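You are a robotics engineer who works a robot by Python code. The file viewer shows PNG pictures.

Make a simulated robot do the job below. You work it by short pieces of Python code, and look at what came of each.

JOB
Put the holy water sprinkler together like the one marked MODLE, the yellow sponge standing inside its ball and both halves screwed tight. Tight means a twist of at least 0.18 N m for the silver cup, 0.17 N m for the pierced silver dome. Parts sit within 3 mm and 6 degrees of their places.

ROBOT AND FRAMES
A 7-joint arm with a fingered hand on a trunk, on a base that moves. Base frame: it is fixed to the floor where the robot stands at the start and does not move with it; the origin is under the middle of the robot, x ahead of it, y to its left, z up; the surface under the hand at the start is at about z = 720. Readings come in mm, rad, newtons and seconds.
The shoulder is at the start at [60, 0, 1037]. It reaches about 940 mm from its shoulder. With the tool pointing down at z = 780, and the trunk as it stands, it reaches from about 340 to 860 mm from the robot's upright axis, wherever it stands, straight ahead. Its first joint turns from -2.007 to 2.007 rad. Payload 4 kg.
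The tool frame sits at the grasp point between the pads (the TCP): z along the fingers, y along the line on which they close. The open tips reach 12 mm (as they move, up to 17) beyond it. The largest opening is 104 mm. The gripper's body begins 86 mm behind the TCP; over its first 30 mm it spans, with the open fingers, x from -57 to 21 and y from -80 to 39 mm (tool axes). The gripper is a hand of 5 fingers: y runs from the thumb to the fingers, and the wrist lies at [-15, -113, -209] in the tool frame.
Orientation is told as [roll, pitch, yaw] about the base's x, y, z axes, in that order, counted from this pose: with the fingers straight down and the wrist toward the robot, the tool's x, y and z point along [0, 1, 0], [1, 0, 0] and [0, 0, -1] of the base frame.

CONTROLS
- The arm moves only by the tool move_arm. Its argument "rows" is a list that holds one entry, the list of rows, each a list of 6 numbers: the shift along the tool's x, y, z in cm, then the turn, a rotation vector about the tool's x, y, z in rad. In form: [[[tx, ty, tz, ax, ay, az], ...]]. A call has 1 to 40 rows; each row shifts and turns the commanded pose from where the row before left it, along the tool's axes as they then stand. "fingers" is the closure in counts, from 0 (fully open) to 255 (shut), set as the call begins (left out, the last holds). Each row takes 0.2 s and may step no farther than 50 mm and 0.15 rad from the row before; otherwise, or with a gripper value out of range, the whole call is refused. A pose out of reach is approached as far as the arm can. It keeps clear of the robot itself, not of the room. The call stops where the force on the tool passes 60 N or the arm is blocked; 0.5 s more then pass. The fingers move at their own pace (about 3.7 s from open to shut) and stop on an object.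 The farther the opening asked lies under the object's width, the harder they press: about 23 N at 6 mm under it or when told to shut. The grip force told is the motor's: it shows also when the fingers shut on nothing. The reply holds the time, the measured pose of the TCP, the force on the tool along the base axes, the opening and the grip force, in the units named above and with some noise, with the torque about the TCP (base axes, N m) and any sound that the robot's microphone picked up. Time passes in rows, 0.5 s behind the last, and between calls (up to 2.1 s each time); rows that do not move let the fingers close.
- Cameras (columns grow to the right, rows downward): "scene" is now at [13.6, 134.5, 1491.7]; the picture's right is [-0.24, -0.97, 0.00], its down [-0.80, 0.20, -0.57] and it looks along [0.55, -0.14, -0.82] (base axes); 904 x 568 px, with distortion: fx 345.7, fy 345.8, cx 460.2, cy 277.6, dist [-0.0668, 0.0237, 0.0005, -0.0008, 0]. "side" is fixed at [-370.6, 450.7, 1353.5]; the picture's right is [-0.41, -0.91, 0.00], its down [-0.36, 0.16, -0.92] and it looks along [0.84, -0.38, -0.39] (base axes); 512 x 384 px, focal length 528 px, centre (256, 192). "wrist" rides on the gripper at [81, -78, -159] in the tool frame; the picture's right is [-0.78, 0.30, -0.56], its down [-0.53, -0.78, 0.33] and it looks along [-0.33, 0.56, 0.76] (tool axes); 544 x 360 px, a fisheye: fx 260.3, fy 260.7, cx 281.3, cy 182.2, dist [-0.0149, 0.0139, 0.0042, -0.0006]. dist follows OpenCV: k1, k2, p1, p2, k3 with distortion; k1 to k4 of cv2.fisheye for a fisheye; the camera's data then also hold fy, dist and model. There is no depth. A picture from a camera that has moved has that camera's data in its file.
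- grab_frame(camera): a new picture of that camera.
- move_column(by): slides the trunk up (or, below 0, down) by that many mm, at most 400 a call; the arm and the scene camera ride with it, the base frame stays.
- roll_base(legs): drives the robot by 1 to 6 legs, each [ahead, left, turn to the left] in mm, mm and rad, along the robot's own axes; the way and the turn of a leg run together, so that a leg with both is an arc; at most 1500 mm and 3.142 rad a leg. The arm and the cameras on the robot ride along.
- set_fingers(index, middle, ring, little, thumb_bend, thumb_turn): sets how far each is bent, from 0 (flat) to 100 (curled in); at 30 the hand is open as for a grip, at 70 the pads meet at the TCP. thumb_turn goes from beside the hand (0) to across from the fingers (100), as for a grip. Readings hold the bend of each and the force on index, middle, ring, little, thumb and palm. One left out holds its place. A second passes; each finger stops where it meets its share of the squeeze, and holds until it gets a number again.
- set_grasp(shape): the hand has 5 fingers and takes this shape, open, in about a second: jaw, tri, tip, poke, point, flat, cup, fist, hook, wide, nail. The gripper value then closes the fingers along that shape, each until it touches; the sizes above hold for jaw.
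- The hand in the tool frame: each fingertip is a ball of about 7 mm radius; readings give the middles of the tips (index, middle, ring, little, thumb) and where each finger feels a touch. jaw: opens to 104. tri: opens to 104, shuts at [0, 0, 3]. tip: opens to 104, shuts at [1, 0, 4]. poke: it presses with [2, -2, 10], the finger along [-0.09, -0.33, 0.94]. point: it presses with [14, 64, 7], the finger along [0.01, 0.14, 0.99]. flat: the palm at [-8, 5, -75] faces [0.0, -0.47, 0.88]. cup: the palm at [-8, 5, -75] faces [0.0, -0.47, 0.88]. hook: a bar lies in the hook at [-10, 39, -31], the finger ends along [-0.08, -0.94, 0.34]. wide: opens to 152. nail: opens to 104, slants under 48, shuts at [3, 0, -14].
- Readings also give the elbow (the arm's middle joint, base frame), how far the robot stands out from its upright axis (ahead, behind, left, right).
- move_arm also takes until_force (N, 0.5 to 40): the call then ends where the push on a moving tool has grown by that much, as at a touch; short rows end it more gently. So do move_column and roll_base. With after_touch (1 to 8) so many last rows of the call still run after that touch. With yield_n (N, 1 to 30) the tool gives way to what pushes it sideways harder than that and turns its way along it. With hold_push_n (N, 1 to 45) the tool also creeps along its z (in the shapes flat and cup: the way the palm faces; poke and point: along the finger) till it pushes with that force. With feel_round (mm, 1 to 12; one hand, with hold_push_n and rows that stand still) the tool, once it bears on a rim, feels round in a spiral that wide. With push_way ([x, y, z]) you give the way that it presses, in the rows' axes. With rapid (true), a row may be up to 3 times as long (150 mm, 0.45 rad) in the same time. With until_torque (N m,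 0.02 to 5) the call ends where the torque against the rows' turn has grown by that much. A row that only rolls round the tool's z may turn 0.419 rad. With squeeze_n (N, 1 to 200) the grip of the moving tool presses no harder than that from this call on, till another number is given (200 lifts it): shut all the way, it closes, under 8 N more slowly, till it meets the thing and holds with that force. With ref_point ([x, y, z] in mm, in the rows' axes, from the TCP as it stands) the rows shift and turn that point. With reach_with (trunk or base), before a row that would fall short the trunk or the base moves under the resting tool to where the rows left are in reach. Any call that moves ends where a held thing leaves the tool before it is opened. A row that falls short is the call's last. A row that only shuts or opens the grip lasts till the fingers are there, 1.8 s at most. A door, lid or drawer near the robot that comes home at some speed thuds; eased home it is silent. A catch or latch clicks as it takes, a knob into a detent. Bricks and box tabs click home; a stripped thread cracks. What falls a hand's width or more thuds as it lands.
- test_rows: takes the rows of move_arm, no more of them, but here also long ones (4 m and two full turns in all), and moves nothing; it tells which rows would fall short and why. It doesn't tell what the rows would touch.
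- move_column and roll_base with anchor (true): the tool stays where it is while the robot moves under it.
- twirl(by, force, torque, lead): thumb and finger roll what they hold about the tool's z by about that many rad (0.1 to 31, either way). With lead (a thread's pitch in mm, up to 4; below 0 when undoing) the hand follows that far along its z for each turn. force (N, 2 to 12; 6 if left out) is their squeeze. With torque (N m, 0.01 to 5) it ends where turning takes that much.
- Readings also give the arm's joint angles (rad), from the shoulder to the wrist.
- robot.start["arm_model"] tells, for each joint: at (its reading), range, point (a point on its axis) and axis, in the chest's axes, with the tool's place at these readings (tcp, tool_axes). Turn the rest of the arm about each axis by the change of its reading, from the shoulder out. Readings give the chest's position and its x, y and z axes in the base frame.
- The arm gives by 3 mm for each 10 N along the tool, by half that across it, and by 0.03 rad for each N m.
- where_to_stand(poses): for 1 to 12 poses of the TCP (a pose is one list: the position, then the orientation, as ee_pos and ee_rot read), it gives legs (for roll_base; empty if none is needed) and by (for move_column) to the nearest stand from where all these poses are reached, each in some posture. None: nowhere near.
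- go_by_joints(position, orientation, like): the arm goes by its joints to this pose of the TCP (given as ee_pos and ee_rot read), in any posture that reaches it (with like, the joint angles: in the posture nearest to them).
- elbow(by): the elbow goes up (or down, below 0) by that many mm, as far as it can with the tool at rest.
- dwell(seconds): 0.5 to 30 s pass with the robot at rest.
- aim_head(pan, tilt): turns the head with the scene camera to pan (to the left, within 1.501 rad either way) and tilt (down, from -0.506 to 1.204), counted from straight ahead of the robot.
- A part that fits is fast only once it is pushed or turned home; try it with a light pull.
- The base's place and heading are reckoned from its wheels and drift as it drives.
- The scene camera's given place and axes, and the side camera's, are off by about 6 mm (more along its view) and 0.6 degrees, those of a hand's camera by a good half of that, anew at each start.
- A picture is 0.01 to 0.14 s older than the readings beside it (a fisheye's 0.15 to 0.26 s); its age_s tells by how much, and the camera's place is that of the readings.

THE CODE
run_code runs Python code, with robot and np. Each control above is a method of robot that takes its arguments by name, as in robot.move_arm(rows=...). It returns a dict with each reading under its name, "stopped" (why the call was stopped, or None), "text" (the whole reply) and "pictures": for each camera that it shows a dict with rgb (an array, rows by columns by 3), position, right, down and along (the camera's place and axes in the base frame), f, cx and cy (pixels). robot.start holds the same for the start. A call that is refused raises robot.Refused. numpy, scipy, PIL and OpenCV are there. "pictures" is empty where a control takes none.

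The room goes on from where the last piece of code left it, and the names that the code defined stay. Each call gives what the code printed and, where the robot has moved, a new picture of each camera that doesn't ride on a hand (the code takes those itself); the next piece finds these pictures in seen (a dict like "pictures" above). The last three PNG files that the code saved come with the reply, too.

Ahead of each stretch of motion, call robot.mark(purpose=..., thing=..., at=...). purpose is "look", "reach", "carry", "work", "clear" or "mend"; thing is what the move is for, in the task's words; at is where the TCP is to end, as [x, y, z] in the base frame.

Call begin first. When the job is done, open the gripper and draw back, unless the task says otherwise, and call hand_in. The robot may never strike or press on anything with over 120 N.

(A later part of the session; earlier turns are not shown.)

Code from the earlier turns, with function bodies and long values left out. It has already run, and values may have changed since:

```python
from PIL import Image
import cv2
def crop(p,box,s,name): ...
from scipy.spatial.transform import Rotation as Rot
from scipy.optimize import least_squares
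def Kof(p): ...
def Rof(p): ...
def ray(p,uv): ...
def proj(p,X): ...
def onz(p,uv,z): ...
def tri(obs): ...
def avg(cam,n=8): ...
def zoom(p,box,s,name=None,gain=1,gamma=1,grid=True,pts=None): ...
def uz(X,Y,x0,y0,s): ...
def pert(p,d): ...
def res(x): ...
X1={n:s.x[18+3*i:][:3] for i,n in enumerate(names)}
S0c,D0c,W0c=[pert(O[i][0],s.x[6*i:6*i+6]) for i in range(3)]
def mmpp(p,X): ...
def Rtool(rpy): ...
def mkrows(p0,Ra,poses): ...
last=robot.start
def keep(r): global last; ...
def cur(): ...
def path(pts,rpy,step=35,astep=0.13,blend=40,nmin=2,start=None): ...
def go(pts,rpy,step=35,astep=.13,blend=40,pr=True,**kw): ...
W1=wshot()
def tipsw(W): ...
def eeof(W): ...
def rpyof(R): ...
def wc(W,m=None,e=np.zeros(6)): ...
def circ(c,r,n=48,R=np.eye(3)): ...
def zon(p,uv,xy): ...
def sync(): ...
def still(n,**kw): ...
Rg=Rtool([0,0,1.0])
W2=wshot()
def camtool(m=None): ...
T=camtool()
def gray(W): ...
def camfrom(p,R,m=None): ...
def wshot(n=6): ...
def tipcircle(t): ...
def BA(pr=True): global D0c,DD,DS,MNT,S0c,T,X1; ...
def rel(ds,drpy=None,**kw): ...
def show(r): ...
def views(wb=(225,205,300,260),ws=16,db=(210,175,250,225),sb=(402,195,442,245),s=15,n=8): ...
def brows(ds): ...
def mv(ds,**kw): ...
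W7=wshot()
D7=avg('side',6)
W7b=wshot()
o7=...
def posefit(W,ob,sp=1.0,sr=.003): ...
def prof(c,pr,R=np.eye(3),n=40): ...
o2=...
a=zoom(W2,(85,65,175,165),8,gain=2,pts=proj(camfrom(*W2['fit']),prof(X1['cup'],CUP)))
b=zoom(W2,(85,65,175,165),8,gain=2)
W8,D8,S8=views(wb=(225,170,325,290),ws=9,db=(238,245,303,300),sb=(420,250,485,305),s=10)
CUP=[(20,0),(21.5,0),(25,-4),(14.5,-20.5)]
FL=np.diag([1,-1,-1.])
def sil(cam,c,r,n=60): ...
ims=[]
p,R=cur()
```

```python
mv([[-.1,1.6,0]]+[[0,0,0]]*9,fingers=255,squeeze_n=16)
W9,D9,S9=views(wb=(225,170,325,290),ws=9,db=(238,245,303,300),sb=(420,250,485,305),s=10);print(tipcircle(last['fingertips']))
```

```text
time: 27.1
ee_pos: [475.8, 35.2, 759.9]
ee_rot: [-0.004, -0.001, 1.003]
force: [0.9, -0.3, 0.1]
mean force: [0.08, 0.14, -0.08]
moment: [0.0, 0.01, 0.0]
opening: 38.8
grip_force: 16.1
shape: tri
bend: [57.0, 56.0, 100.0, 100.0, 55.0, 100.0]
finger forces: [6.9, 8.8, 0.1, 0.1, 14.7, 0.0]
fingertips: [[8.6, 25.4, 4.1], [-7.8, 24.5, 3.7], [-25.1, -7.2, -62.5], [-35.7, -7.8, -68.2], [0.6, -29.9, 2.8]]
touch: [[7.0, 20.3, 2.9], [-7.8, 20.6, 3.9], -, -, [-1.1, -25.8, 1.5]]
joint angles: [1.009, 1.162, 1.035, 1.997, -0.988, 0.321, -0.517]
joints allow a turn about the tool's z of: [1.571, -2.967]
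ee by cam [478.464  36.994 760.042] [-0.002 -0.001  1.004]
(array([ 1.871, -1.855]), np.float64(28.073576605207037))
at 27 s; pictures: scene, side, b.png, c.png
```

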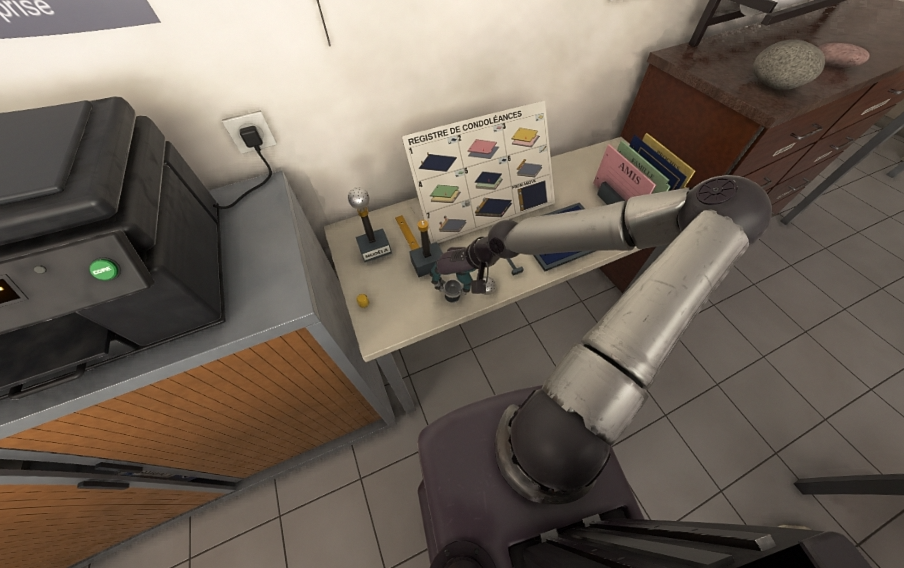

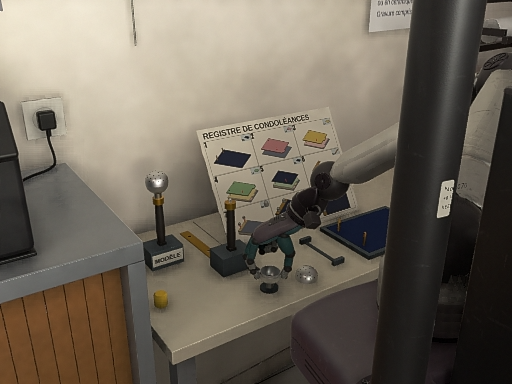

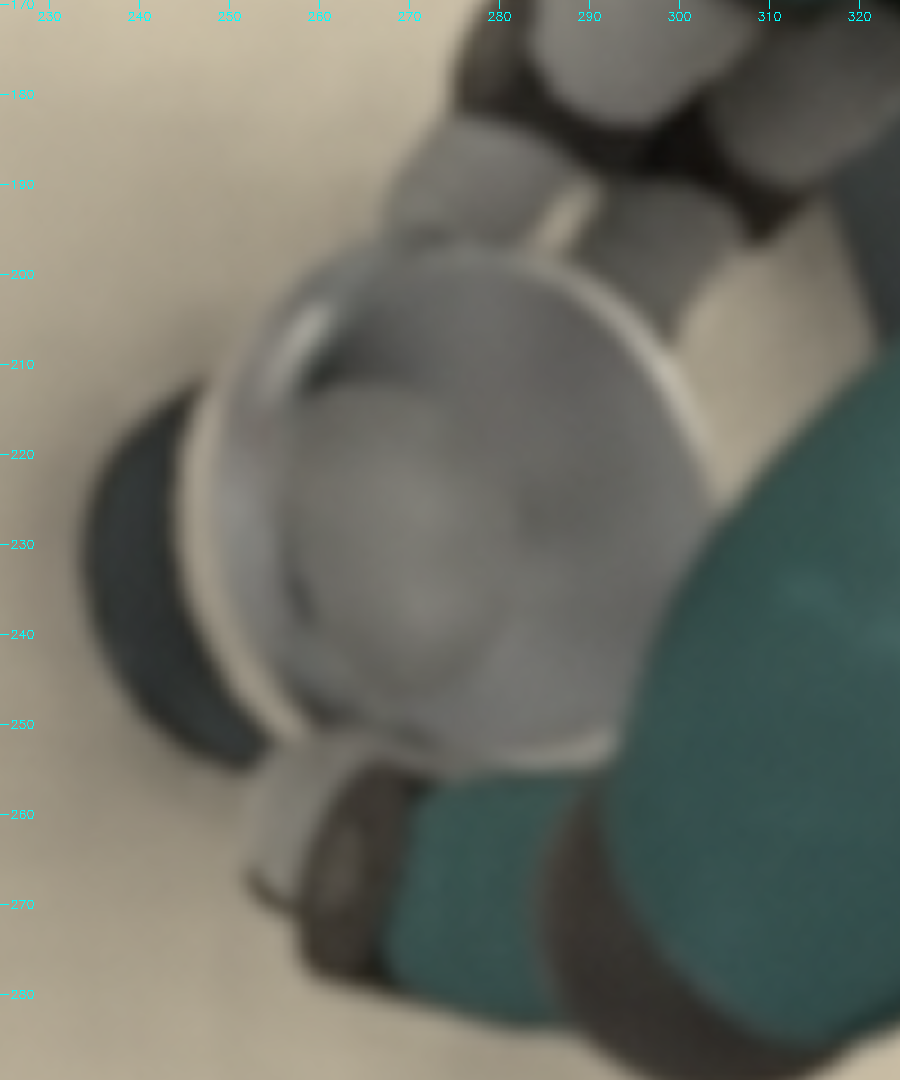

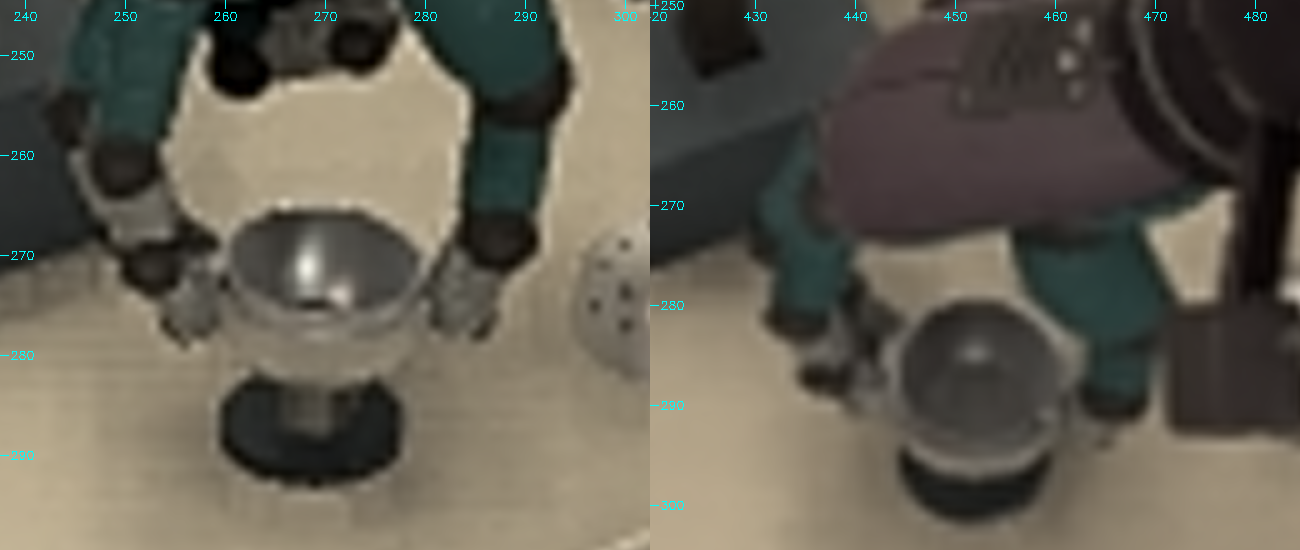

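```python
p,R=cur()
STUD=np.array([590.1,77.1,0])+Rtool([0,0,1.003])@[-2.3,-.2,0];print(STUD)
tg=np.array([STUD[0],STUD[1],940])-Rg@[0.5,0,0]
robot.mark(purpose='carry',thing='silver cup',at=[round(tg[0],1),round(tg[1],1),928])
rows=brows([[0,0,3],[0,0,6],[0,0,9]])+path([[p[0],p[1],952],[tg[0]-8,tg[1]-3,952],tg],[0,0,1.003],step=32,blend=60,start=(p+[0,0,18],R))
r=keep(robot.move_arm(rows=[rows]));show(r)
W10,D10,S10=views(wb=(215,180,315,280),ws=10,db=(205,165,255,220),sb=(397,187,447,242),s=14);print(tipcircle(last['fingertips']))
```

```text
[591.932  75.694   0.   ]
time: 30.6
ee_pos: [595.9, 75.5, 938.7]
ee_rot: [0.004, 0.002, 1.004]
force: [-0.2, -1.1, -1.0]
moment: [0.0, 0.01, 0.01]
opening: 38.2
grip_force: 16.1
shape: tri
bend: [56.0, 56.0, 100.0, 100.0, 55.0, 100.0]
finger forces: [7.2, 8.7, 0.1, 0.0, 14.6, 0.0]
fingertips: [[8.6, 25.4, 4.1], [-7.8, 24.5, 3.7], [-25.1, -5.1, -65.4], [-37.5, -4.8, -70.7], [0.6, -29.9, 2.8]]
touch: [[6.8, 21.3, 3.3], [-8.6, 20.8, 2.6], -, -, [-1.6, -24.2, 0.6]]
joint angles: [0.836, 1.051, 1.354, 1.548, -0.709, 0.815, -0.55]
joints allow a turn about the tool's z of: [3.665, -1.745]
ee by cam [597.264  75.831 938.841] [0.004 0.    1.003]
(array([ 1.871, -1.855]), np.float64(28.073576605207037))
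at 31 s; pictures: scene, side, b.png, c.png
```

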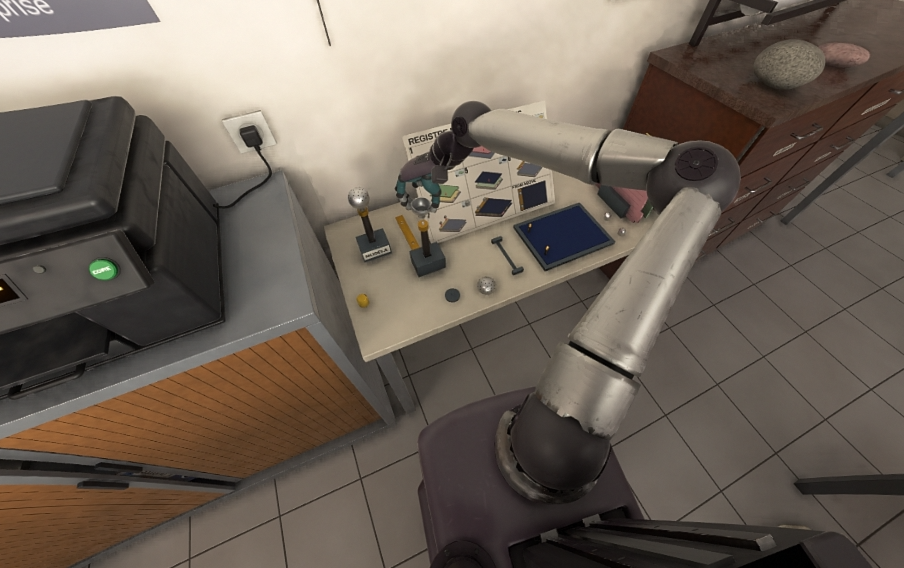

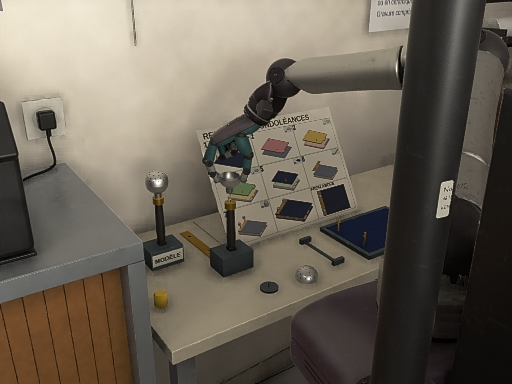

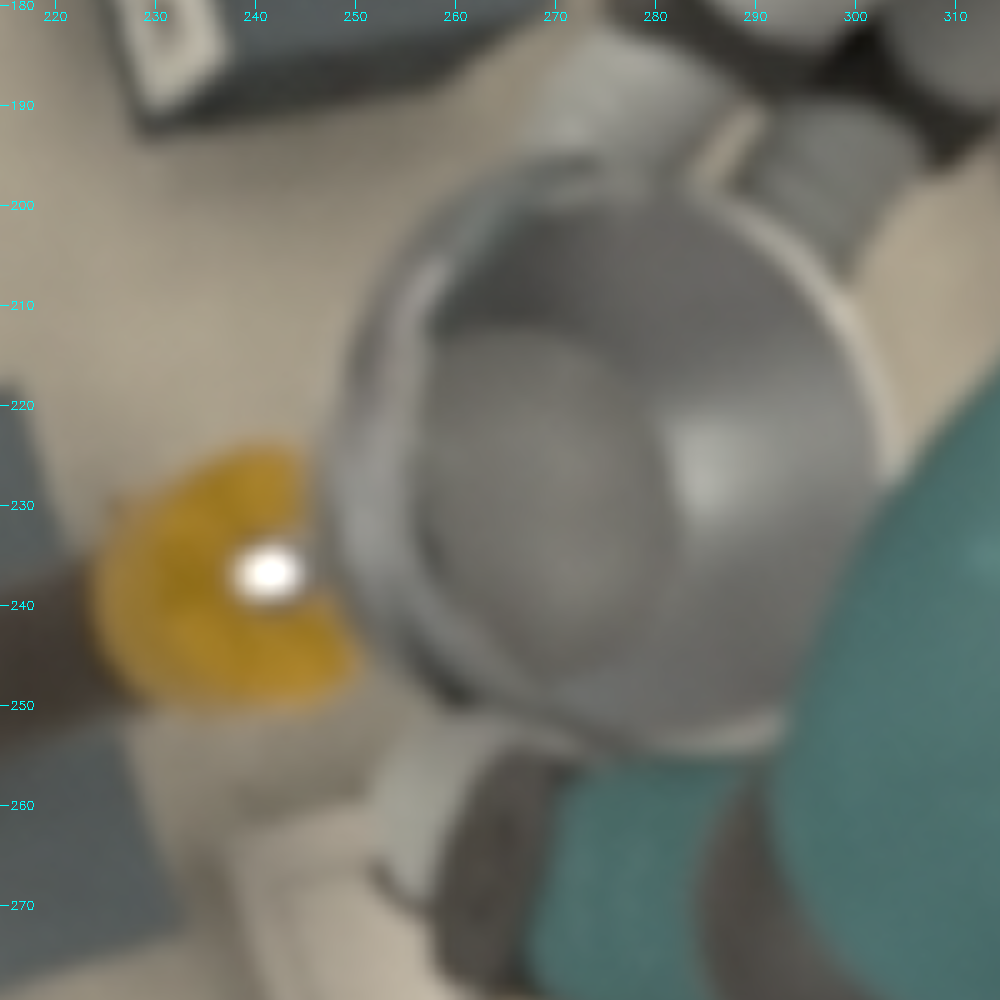

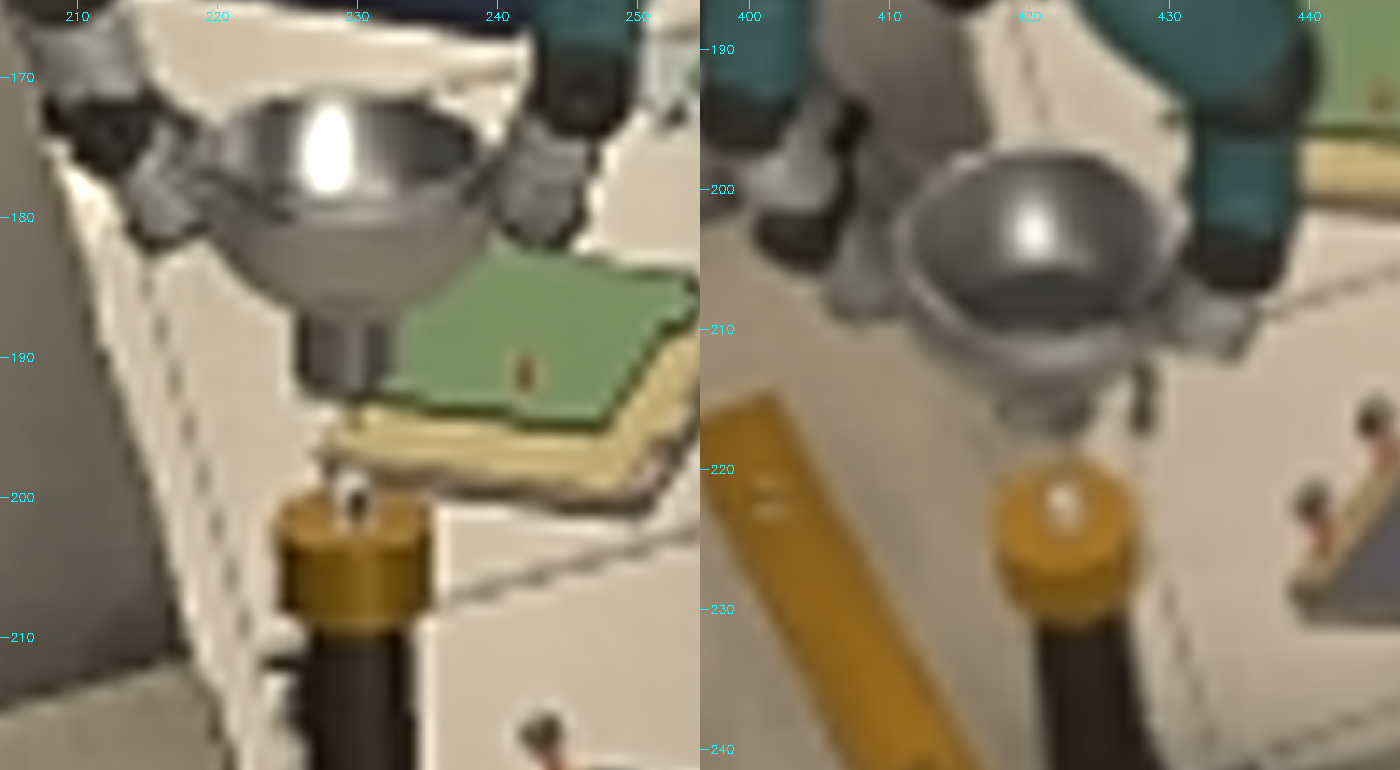

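```python
from scipy.ndimage import map_coordinates,gaussian_filter
def refine(P,pts,ctr,rng=1.5,ch=None):
    g=P['rgbf'].mean(2) if ch is None else P['rgbf']@np.array(ch,float);out=[]
    for q in pts:
        n=(q-ctr)/np.linalg.norm(q-ctr);t=np.array([-n[1],n[0]]);s=np.arange(-rng-.5,rng+.55,.1)
        v=np.mean([map_coordinates(g,[(q+k*t)[1]+s*n[1],(q+k*t)[0]+s*n[0]],order=3) for k in (-1.5,-.5,.5,1.5)],0)
        d=np.abs(v[10:]-v[:-10]);i=d.argmax()
        out.append(q+n*s[i+5] if 0<i<len(d)-1 else q)
    return np.array(out)
def cdist(cam,C3,pts):
    U=proj(cam,C3);A=U;B=np.roll(U,-1,0);out=[];ctr=U.mean(0)
    for q in pts:
        e=B-A;t=np.clip(((q-A)*e).sum(1)/(e*e).sum(1),0,1);F=A+e*t[:,None];d=np.linalg.norm(F-q,axis=1);i=d.argmin()
        out.append(d[i]*np.sign((q-F[i])@(F[i]-ctr)))
    return np.array(out)
def E(P,l,x0,y0,s,ctr,**k): return refine(P,np.array([uz(*q,x0,y0,s) for q in l]),uz(*ctr,x0,y0,s),**k)
l7=E(W7,[(430,303),(500,322),(570,380),(620,460),(644,550),(635,640),(590,712),(520,748),(450,750),(262,420),(300,352),(360,313),(243,500)],215,180,10,(440,530))
f7=E(W7,[(290,408),(350,408),(420,445),(468,510),(488,580),(478,650),(440,700)],215,180,10,(350,560))
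l2=E(W2,[(84,300),(100,220),(150,145),(480,120),(550,190),(586,290),(570,380),(510,460),(420,503),(330,513),(170,460),(105,385)],85,65,8,(335,295))
f2=E(W2,[(158,410),(185,350),(240,308),(320,293),(400,310),(460,360),(482,420)],85,65,8,(320,425))
l1=E(W1,[(128,330),(150,230),(210,145),(300,95),(390,84),(480,100),(580,165),(640,260),(655,340),(625,450),(540,535),(440,574),(340,577),(240,540),(160,455)],80,100,10,(390,330))
f1=E(W1,[(210,450),(230,365),(290,305),(375,287),(470,312),(540,380),(562,450)],80,100,10,(385,455))
def fs(x):
    r=[]
    for i,(W,l,f) in enumerate([(W1,l1,f1),(W2,l2,f2),(W7,l7,f7)]):
        c=camfrom(*W['fit']);o=x[:3]+x[6+3*i:9+3*i]
        r+=list(cdist(c,circ(o,x[3],120),l)/.3)+list(cdist(c,circ(o-[0,0,x[5]],x[4],120),f)/.3)
    return np.r_[r,x[6:]/.4]
s=least_squares(fs,np.r_[477.6,35.7,764.5,20,14.5,20.5,np.zeros(9)],loss='soft_l1');print(s.x,np.std(s.fun));RL,RF,DF=s.x[3:6];CUP0=s.x[:3]
l10=E(W10,[(700,204),(770,238),(830,305),(865,385),(878,460),(660,735),(720,728),(770,712),(418,400),(415,480),(425,560),(455,618),(432,310),(550,208)],215,180,10,(650,470))
f10=E(W10,[(470,329),(530,327),(600,357),(650,415),(678,490),(680,560),(660,625),(615,668)],215,180,10,(530,500))
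def axR(a): return Rot.from_rotvec([a[0],a[1],0]).as_matrix()
def fitcup(l,f,z0,sz=.7):
    def ff(x):
        Q=axR(x[3:])@FL
        return np.r_[cdist(T,circ(x[:3],RL,120,Q),l)/.3,cdist(T,circ(x[:3]-DF*Q[:,2],RF,120,Q),f)/.3,(x[2]-z0)/sz]
    s=least_squares(ff,[0,0,z0,0,0],loss='soft_l1');print(s.x,np.std(s.fun),np.sqrt(np.diag(np.linalg.inv(s.jac.T@s.jac))));return s.x[:3],axR(s.x[3:])@FL
ct,Q=fitcup(l10,f10,-3.5)
p,R=cur();print('axis tool',Q[:,2],'base',R@Q[:,2],'neck tool',ct-38*Q[:,2],'neck base',p+R@(ct-38*Q[:,2]))
CUP=[(RL,0),(25,-4),(7,-38)]
Gc=prof(p+R@ct,CUP,R@Q);Gs=prof([*STUD[:2],883.8],[(12,0),(12,-13.5),(3,7.5)])
a=zoom(D10,(205,165,255,220),14,gain=1.4,pts=proj(D0c,np.vstack([Gc,Gs])));b=zoom(S10,(397,187,447,242),14,gain=1.1,pts=proj(S0c,np.vstack([Gc,Gs])))
Image.fromarray(np.hstack([a,b])).save('c.png')
zoom(W10,(215,180,315,280),10,'b.png',gain=1.9,gamma=.75,pts=proj(camfrom(p,R),np.vstack([Gc,Gs,prof(p+R@ct,[(RF,-DF)],R@Q)])))
zoom(W10,(160,125,285,295),7,'a.png',gain=2.0,gamma=.8)
```

```text
[477.225  35.075 766.556  19.993  14.297  19.674   0.187  -0.015  -0.001  -0.271  -0.399   0.457   0.056   0.444  -0.455] 0.8066954156461068
[ 1.562 -3.38  -8.152 -0.044 -0.042] 2.179411130374254 [0.492 0.401 0.893 0.01  0.009]
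axis tool [ 0.042 -0.044 -0.998] base [-0.054 -0.015  0.998] neck tool [-0.024 -1.723 29.779] neck base [594.862  74.047 908.925]
at 31 s; pictures: c.png, b.png, a.png
```

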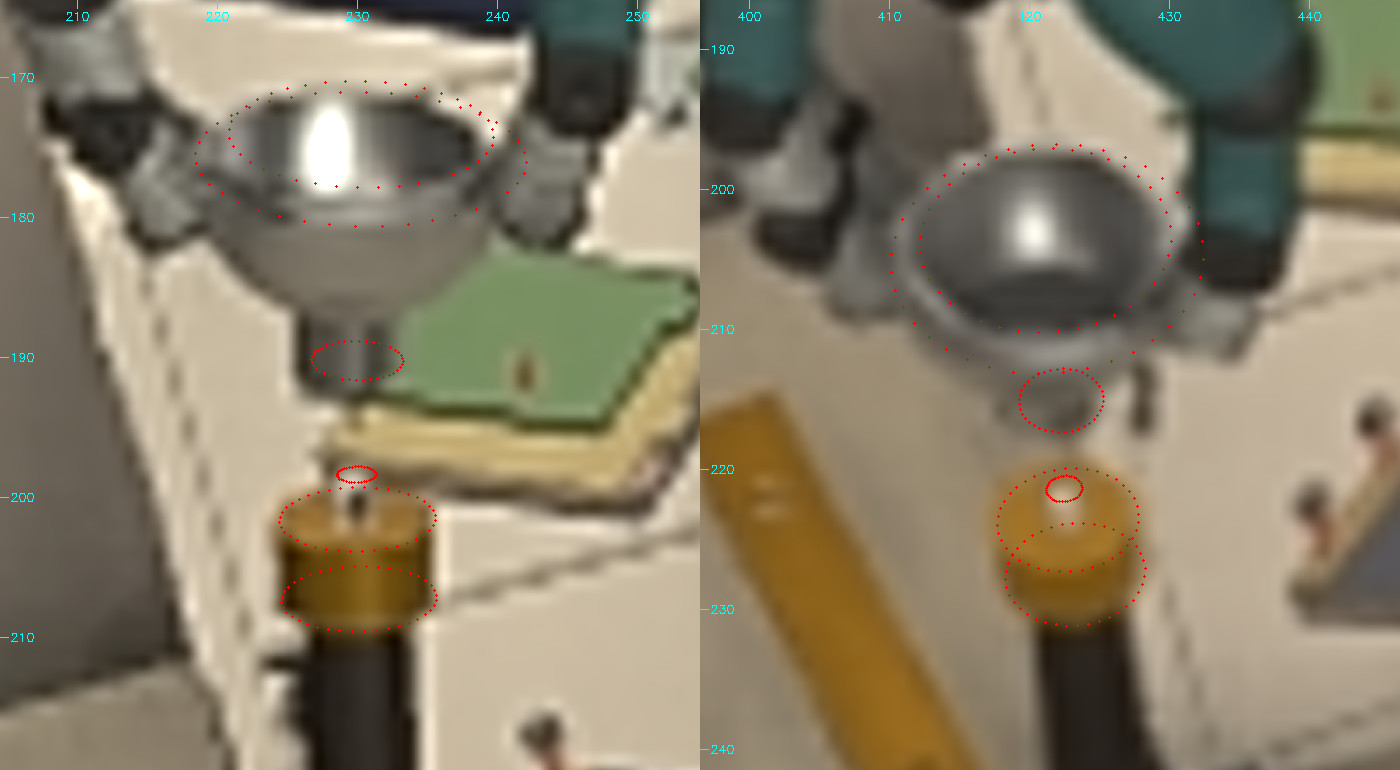

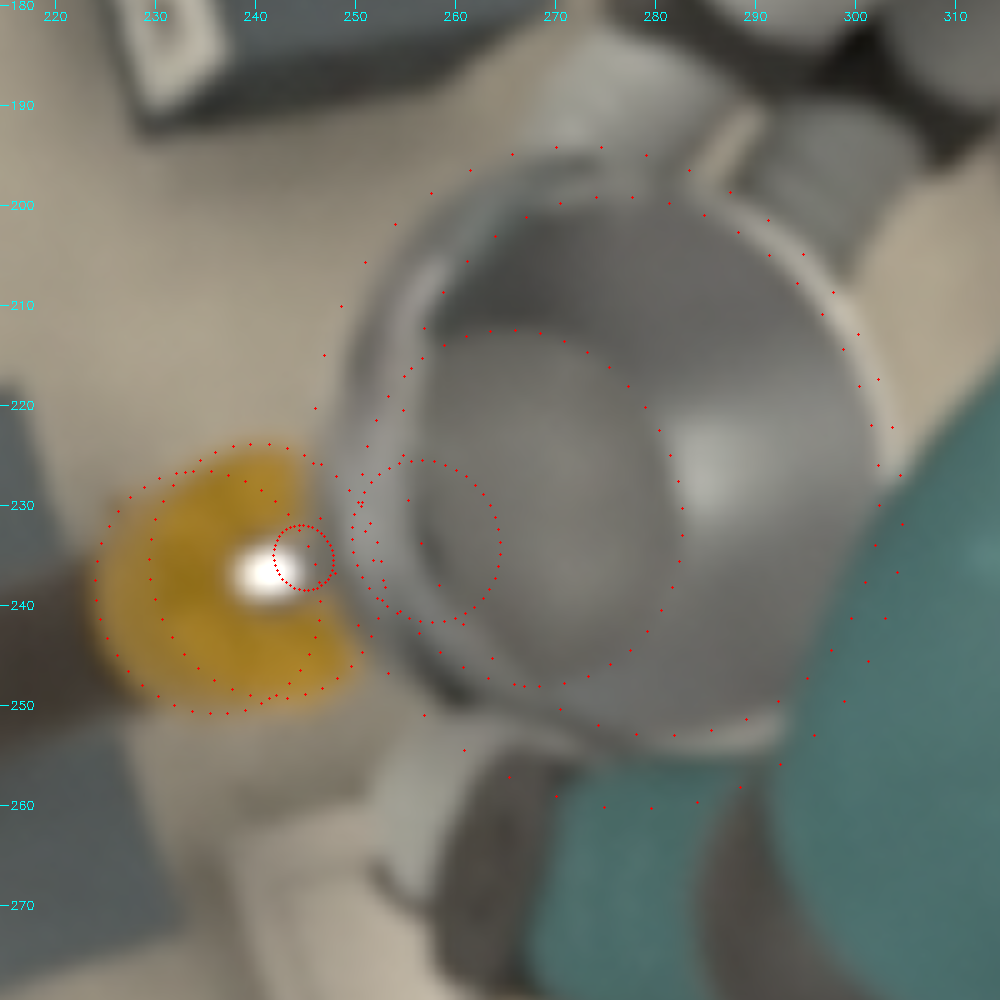

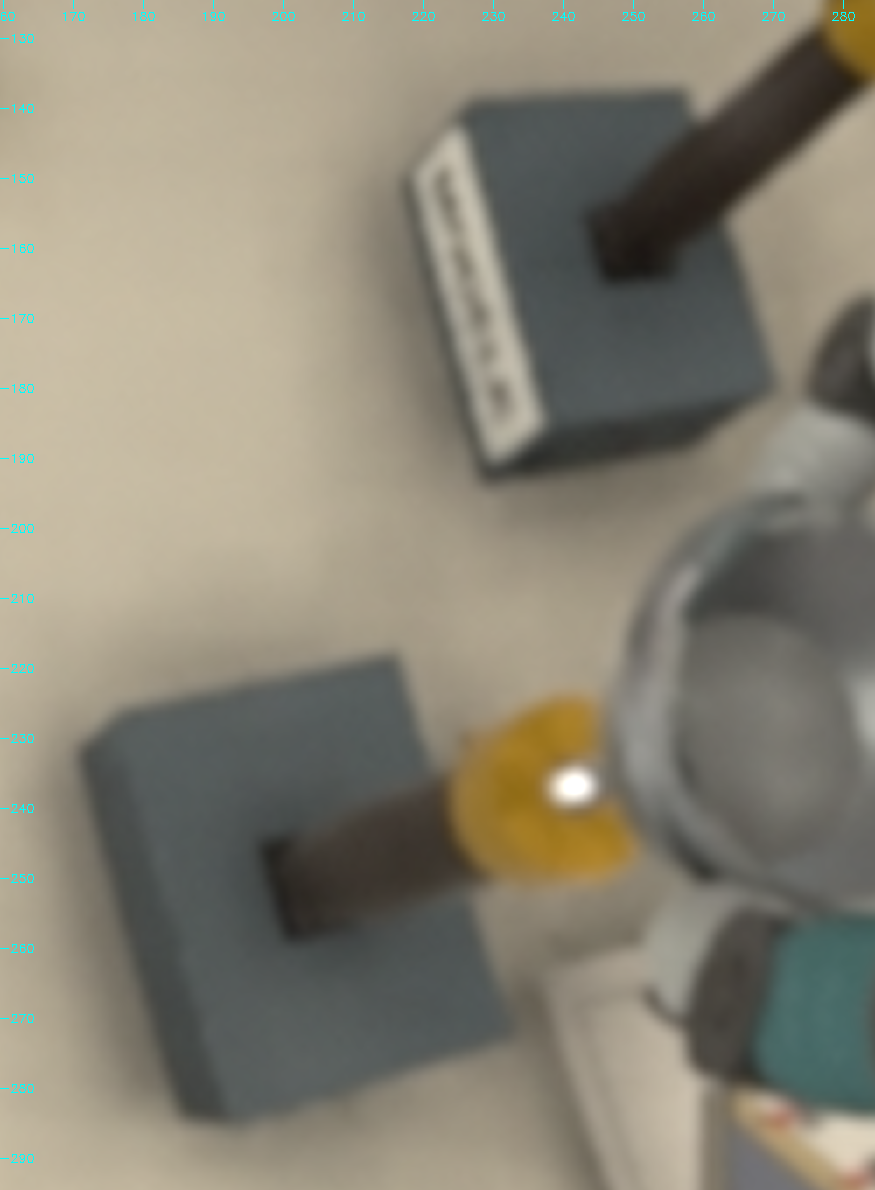

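```python
def rowedges(P,y,x0,x1,ch=(1/3,1/3,1/3)):
    return (P['rgbf'][y,x0:x1]@np.array(ch)).round().astype(int)
print(np.arange(222,238))
for y in range(186,209): print(y,rowedges(D10,y,222,238),rowedges(D7,y,224,235))
print(np.arange(414,431))
for y in range(211,232): print(y,rowedges(S10,y,414,431,(0,0,1)))
pin=onz(T,proj(T,[1.85,1.37,33])+[.9,2.7],33);print(pin)
bD=np.array([.2,0]);bS=np.array([.3,.3])
def ff(x):
    Q=axR(x[3:5])@FL;a=Q[:,2];c=x[:3];H=x[5];B=lambda t:p+R@t
    return np.r_[cdist(T,circ(c,RL,120,Q),l10[[0,1,2,3,4,5,6,7,12,13]])/.5,cdist(T,circ(c-DF*a,RF,120,Q),f10)/.5,(c[2]+6)/1,
      ((c-H*a)-pin)/[.7,.7,1],(H-38.5)/1,
      (proj(D0c,B(c))-bD-[229.9,175.0])/.25,(proj(S0c,B(c))-bS-[420.4,203.8])/.25,
      (proj(D0c,B(c-H*a))-bD-[229.05,191.7])/[.2,.4],(proj(S0c,B(c-H*a))-bS-[421.1,215.3])/.35]
s=least_squares(ff,[0,0,-6,0,0,38.5],loss='soft_l1');print(s.x,s.fun.round(1),np.sqrt(np.diag(np.linalg.inv(s.jac.T@s.jac))))
ct=s.x[:3];Q=axR(s.x[3:5])@FL;HC=s.x[5];nk=ct-HC*Q[:,2]
print('axis tool',Q[:,2],'base',R@Q[:,2],'neck tool',nk,'neck base',p+R@nk)
```

```text
[222 223 224 225 226 227 228 229 230 231 232 233 234 235 236 237]
186 [138 130  87  67  71  74  68  69  71  73  77  78  78  80  86  88] [144 144 143 143 144 149  99  86  90  90  90]
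187 [135 137 143 120  55  63  71  70  72  75  74  77  91  89  89  87] [143 143 142 144 148 126  85  90  90  89  89]
188 [131 131 137 133  37  49  51  65  74  53  59  82  91  87  86  86] [142 142 142 145 143  82  88  89  89  89  89]
189 [132 132 136 133  37  52  54  64  77  50  55  83  89  87  86  86] [140 140 143 149  96  87  91  89  89  88  88]
190 [132 133 135 134  38  52  54  65  76  50  55  84  88  87  86  86] [140 141 146 119  71  42  91  88  88  88  88]
191 [133 132 134 131  37  48  54  66  76  47  55  82  88  86  87  86] [140 145 140  80  92  93  92  90  88  87  87]
192 [132 131 134 147  77  43  48  62  72  47  81  98  90  90  88  88] [139 146  74  64  73  92  96  95  94  93  92]
193 [132 132 133 139 109  86  77  61  39  46  49  51  57  76  92  90] [139 145 111  71  66  43  31  38  43  50  58]
194 [132 132 133 135 137 143 151 106  83 129 108  89  79  54  41  40] [139 140 142 150 155 110  83 130 107  89  79]
195 [132 132 134 133 134 136 120 110  85 117 117 117 120 124 125 126] [137 137 138 140 122 112  85 118 116 117 120]
196 [131 131 131 132 135 136 102 119 117 118 114 113 113 114 115 114] [136 137 138 139 105 121 119 117 113 113 112]
197 [131 133 133 133 135 100  77  76  91 105 109 114 121 121 120 118] [136 137 137 103  78  75  90 103 108 111 119]
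198 [132 132 132 133 138 136  54  89  96  74  69  79  77  73  78  93] [136 137 139 138  54  98 123  74  66  77  75]
199 [133 133 135 137 141 134  85 132 136  82  57  54  58  64  74  70] [137 137 142 133  84 136 163  88  55  52  56]
200 [132 134 137 116 103  76  76 116  46  82  83  80  81  98  85  70] [137 117 108  83  82 114  77  90  86  84  83]
201 [134 138 130  75  74  76  75  91  41  82  76  73  74  75 154 151] [130  82  81  83  81  96  83  90  80  75  78]
202 [135 139 102  78  79  78  83 111  76  99  77  76  77  75 151 140] [105  85  85  85  89 113  94  98  80  81  82]
203 [136 142  93  54  79  83  81  82  79  79  78  81  66  46 151 137] [91 58 86 91 89 90 85 82 83 88 69]
204 [136 142  98  25  32  50  51  53  67  63  48  42  40  46 154 137] [98 25 32 51 52 53 67 60 42 38 37]
205 [136 144 119  31  34  41  44  48  58  63  51  44  42  47 154 138] [119  31  34  40  43  46  54  57  45  40  40]
206 [136 144 116  31  36  42  46  49  59  64  51  46  42  48 157 142] [113  31  37  42  45  48  56  59  47  42  41]
207 [135 143 114  29  36  42  45  48  58  62  52  45  43  46 128 109] [113  30  36  43  44  48  55  58  47  41  40]
208 [115 142 109  38  32  41  45  49  58  63  52  44  41  68 114 124] [107  37  33  40  44  48  55  58  48  41  39]
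[414 415 416 417 418 419 420 421 422 423 424 425 426 427 428 429 430]
211 [ 71  70  79  90  97 100 102 105 108 114 118 106 104  90  84  85  81]
212 [ 82  74  73  78  88  98 113 123 125 123 116 101  93  91  87 113 133]
213 [ 94  86  85  82  81  85  90  94  92  90  88  84  87  89  55  96 146]
214 [105  95  88  83  78  74  70  70  70  71  78  86 107 126  61  83 141]
215 [102 102 100  96  78  74  72  70  71  73  68 105 140 135  62 101 146]
216 [101 102 103 103  71  81  84  79  67  59  58 106 135 111  46  93 142]
217 [100 100  98 100  92  83  83  78  62  59  80 132 140 108  56 100 142]
218 [102 102  94  96  99  94  96  93  83  81 114 140 139 126 111 127 140]
219 [102 102 100  94  97  95  98  96  91  80 100 126 134 129 129 140 138]
220 [103 102 100  96  92  86  77  72  67  62  63  82 115 120 120 138 137]
221 [104 104 101  95  74  66  59  57  78  79  57  49  62  97 122 136 137]
222 [102 102  99  90  66  46  44  60 129 117  61  43  43  68 107 130 136]
223 [106 103  99  85  54  39  41  58 102 111  67  42  39  60  96 127 137]
224 [106 104  99  83  52  38  38  48  75  87  56  39  40  54  90 129 137]
225 [106 105 102  86  54  40  36  37  45  48  41  38  41  42  83 126 135]
226 [106 104 104  96  51  42  40  37  36  36  38  39  35  31  79 112 132]
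227 [104 106 104 100  53  25  24  32  31  31  26  16  23  33  82 116 134]
228 [104 104 103 102  69  30  20  16  13  14  16  19  26  40  92 128 126]
229 [102 104 104 103  86  40  28  22  20  20  21  25  33  59 118 137 113]
230 [102 101 103 104 101  74  46  32  30  30  33  37  31  63 136 138 112]
231 [101 100 102 102 102 101  71  23  24  30  32  18  15  56 136 139 126]
[ 0.153 -0.407 33.   ]
[ 0.444 -2.381 -6.055 -0.058 -0.034 39.049] [ 1.2  0.6  0.5  1.   0.8  0.3  0.3  1.   1.7  0.  -0.3  0.  -0.5 -1.1 -0.6 -0.5  3.6  1.1 -0.1 -1.5  0.4 -0.1  0.5 -0.5 -1.   1.4 -0.9  0.8 -0.7  1.5  0.2] [0.518 0.42  0.507 0.014 0.019 0.693]
axis tool [ 0.034 -0.058 -0.998] base [-0.056 -0.031  0.998] neck tool [-0.889 -0.102 32.905] neck base [596.449  74.952 905.792]
at 31 s; pictures: none, as the robot has not moved
```

```python
p,R=cur()
ab=np.array([-.048,-.037,1]);ab/=np.linalg.norm(ab);at=R.T@ab
rv=np.cross(ab,[0,0,1]);R2=Rot.from_rotvec(rv).as_matrix()@R
nk=np.array([-.6,-.1,32.9])
tg=np.array([591.9,75.8,894.8])-R2@nk;print(tg,rpyof(R2))
go([tg],R2,step=4)
p,R=cur();print('neck',p+R@nk,'axis',R@at)
W11,D11,S11=views(wb=(215,180,315,280),ws=10,db=(205,165,255,220),sb=(397,187,447,242),s=14)
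zoom(W11,(215,180,315,280),10,'b.png',gain=1.9,gamma=.75,pts=proj(camfrom(p,R),Gs))
```

```text
[593.169  77.406 927.642] [0.025 0.059 1.005]
time: 32.0
ee_pos: [592.0, 75.4, 928.3]
ee_rot: [0.025, 0.057, 1.006]
force: [-0.3, -0.4, -0.5]
moment: [0.0, -0.01, 0.0]
opening: 38.2
grip_force: 16.1
shape: tri
bend: [56.0, 56.0, 100.0, 100.0, 55.0, 100.0]
finger forces: [7.1, 8.8, 0.2, 0.0, 14.6, 0.0]
fingertips: [[8.6, 25.4, 4.1], [-7.8, 24.5, 3.7], [-25.1, -5.1, -65.4], [-37.5, -4.8, -70.7], [0.6, -29.9, 2.8]]
touch: [[6.7, 20.3, 3.7], [-7.9, 21.2, 2.8], -, -, [-1.1, -25.7, 1.4]]
joint angles: [0.799, 1.058, 1.333, 1.531, -0.733, 0.86, -0.515]
joints allow a turn about the tool's z of: [3.491, -1.571]
neck [590.755  73.851 895.454] axis [-0.001 -0.002  1.   ]
ee by cam [592.314  77.499 927.854] [0.026 0.057 1.004]
at 32 s; pictures: scene, side, c.png, b.png
```

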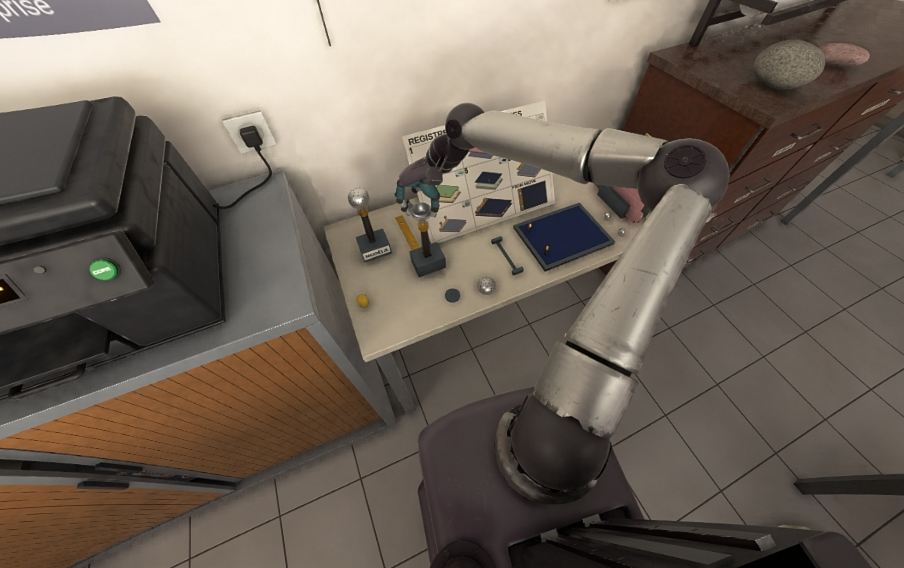

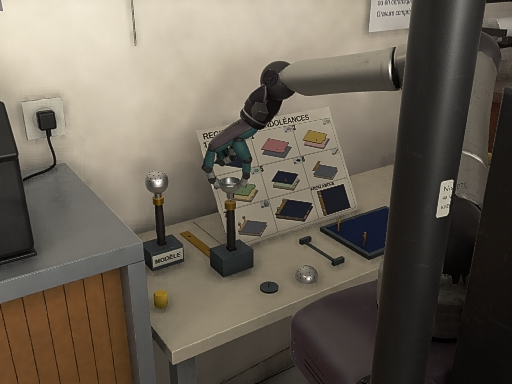

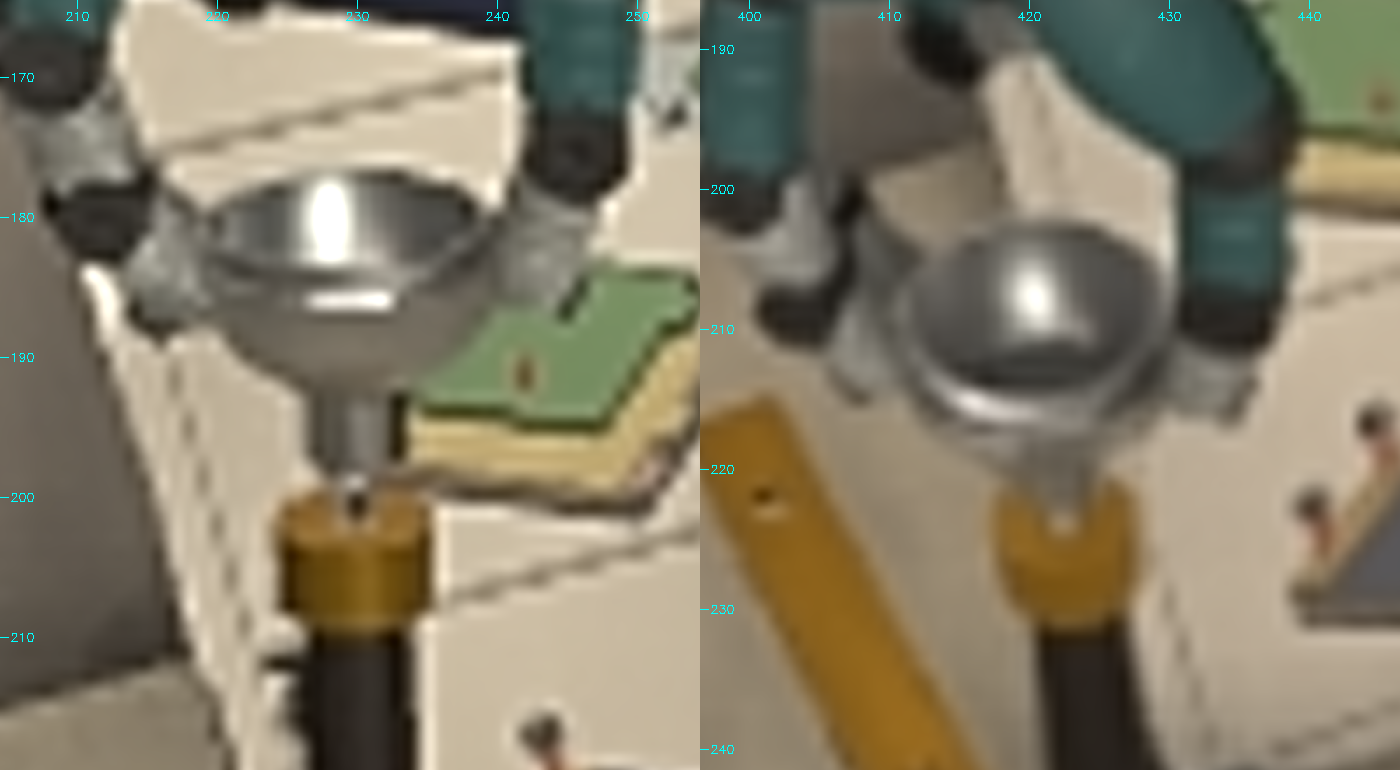

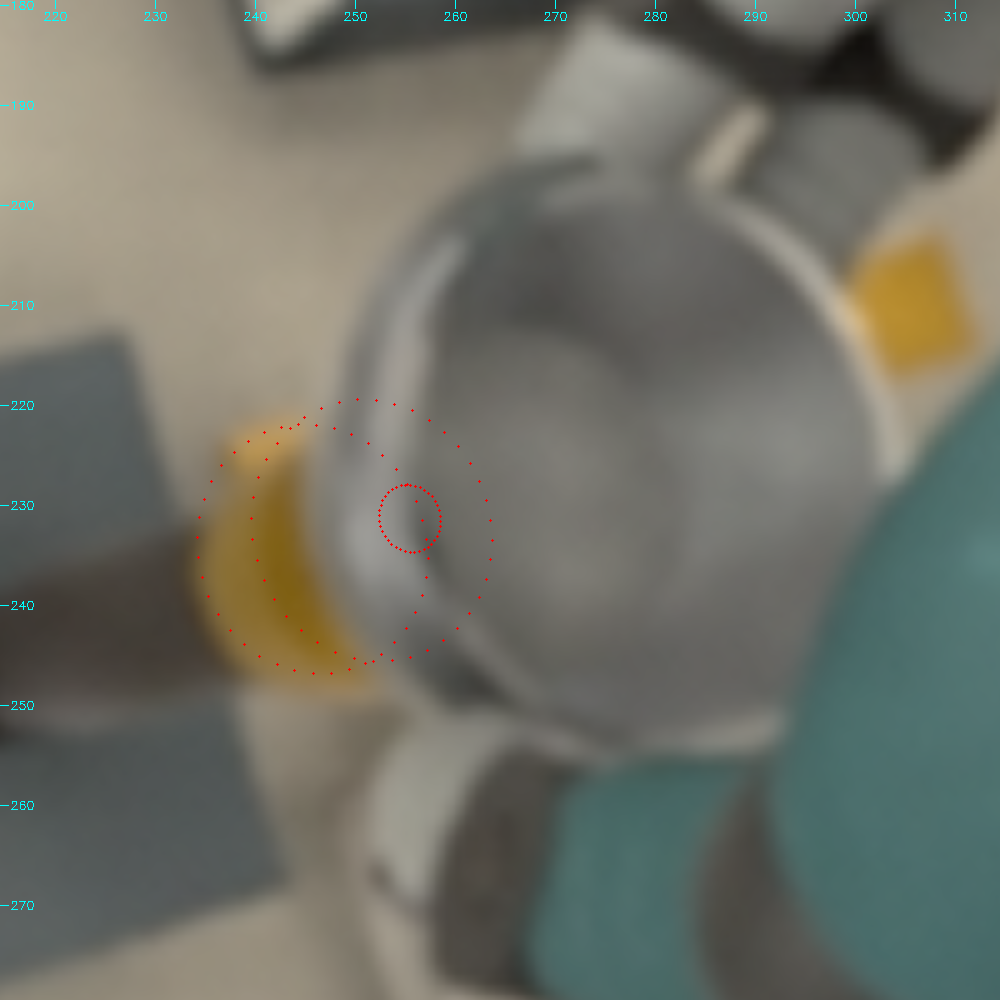

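```python
mv([[.7,.1,-.6]]+[[0,0,-.9]]*12,until_force=3)
p,R=cur();print('neck',p+R@nk)
W12,D12,S12=views(wb=(215,180,315,280),ws=10,db=(205,165,255,220),sb=(397,187,447,242),s=14)
```

```text
time: 34.3
ee_pos: [592.6, 77.8, 923.4]
ee_rot: [0.025, 0.058, 1.004]
force: [-0.4, 0.1, 0.1]
moment: [0.01, 0.02, -0.01]
opening: 37.9
grip_force: 16.0
shape: tri
bend: [57.0, 56.0, 100.0, 100.0, 55.0, 100.0]
finger forces: [7.3, 8.7, 0.1, 0.1, 15.6, 0.0]
fingertips: [[8.8, 23.9, 3.9], [-9.5, 25.0, 3.3], [-25.4, -4.5, -65.0], [-37.5, -4.8, -70.7], [1.5, -29.5, 3.1]]
touch: [[7.5, 20.1, 3.0], [-8.0, 20.5, 3.9], -, -, [-1.2, -25.6, 1.9]]
joint angles: [0.794, 1.061, 1.325, 1.532, -0.737, 0.85, -0.515]
joints allow a turn about the tool's z of: [3.491, -1.571]
stopped in row 9: the force on the tool changed by as much as was asked; the commanded pose now lies on the row's line, as far along as the tool got
neck [591.334  76.226 890.556]
ee by cam [593.537  79.17  923.607] [0.025 0.057 1.004]
at 34 s; pictures: scene, side, b.png, c.png
```

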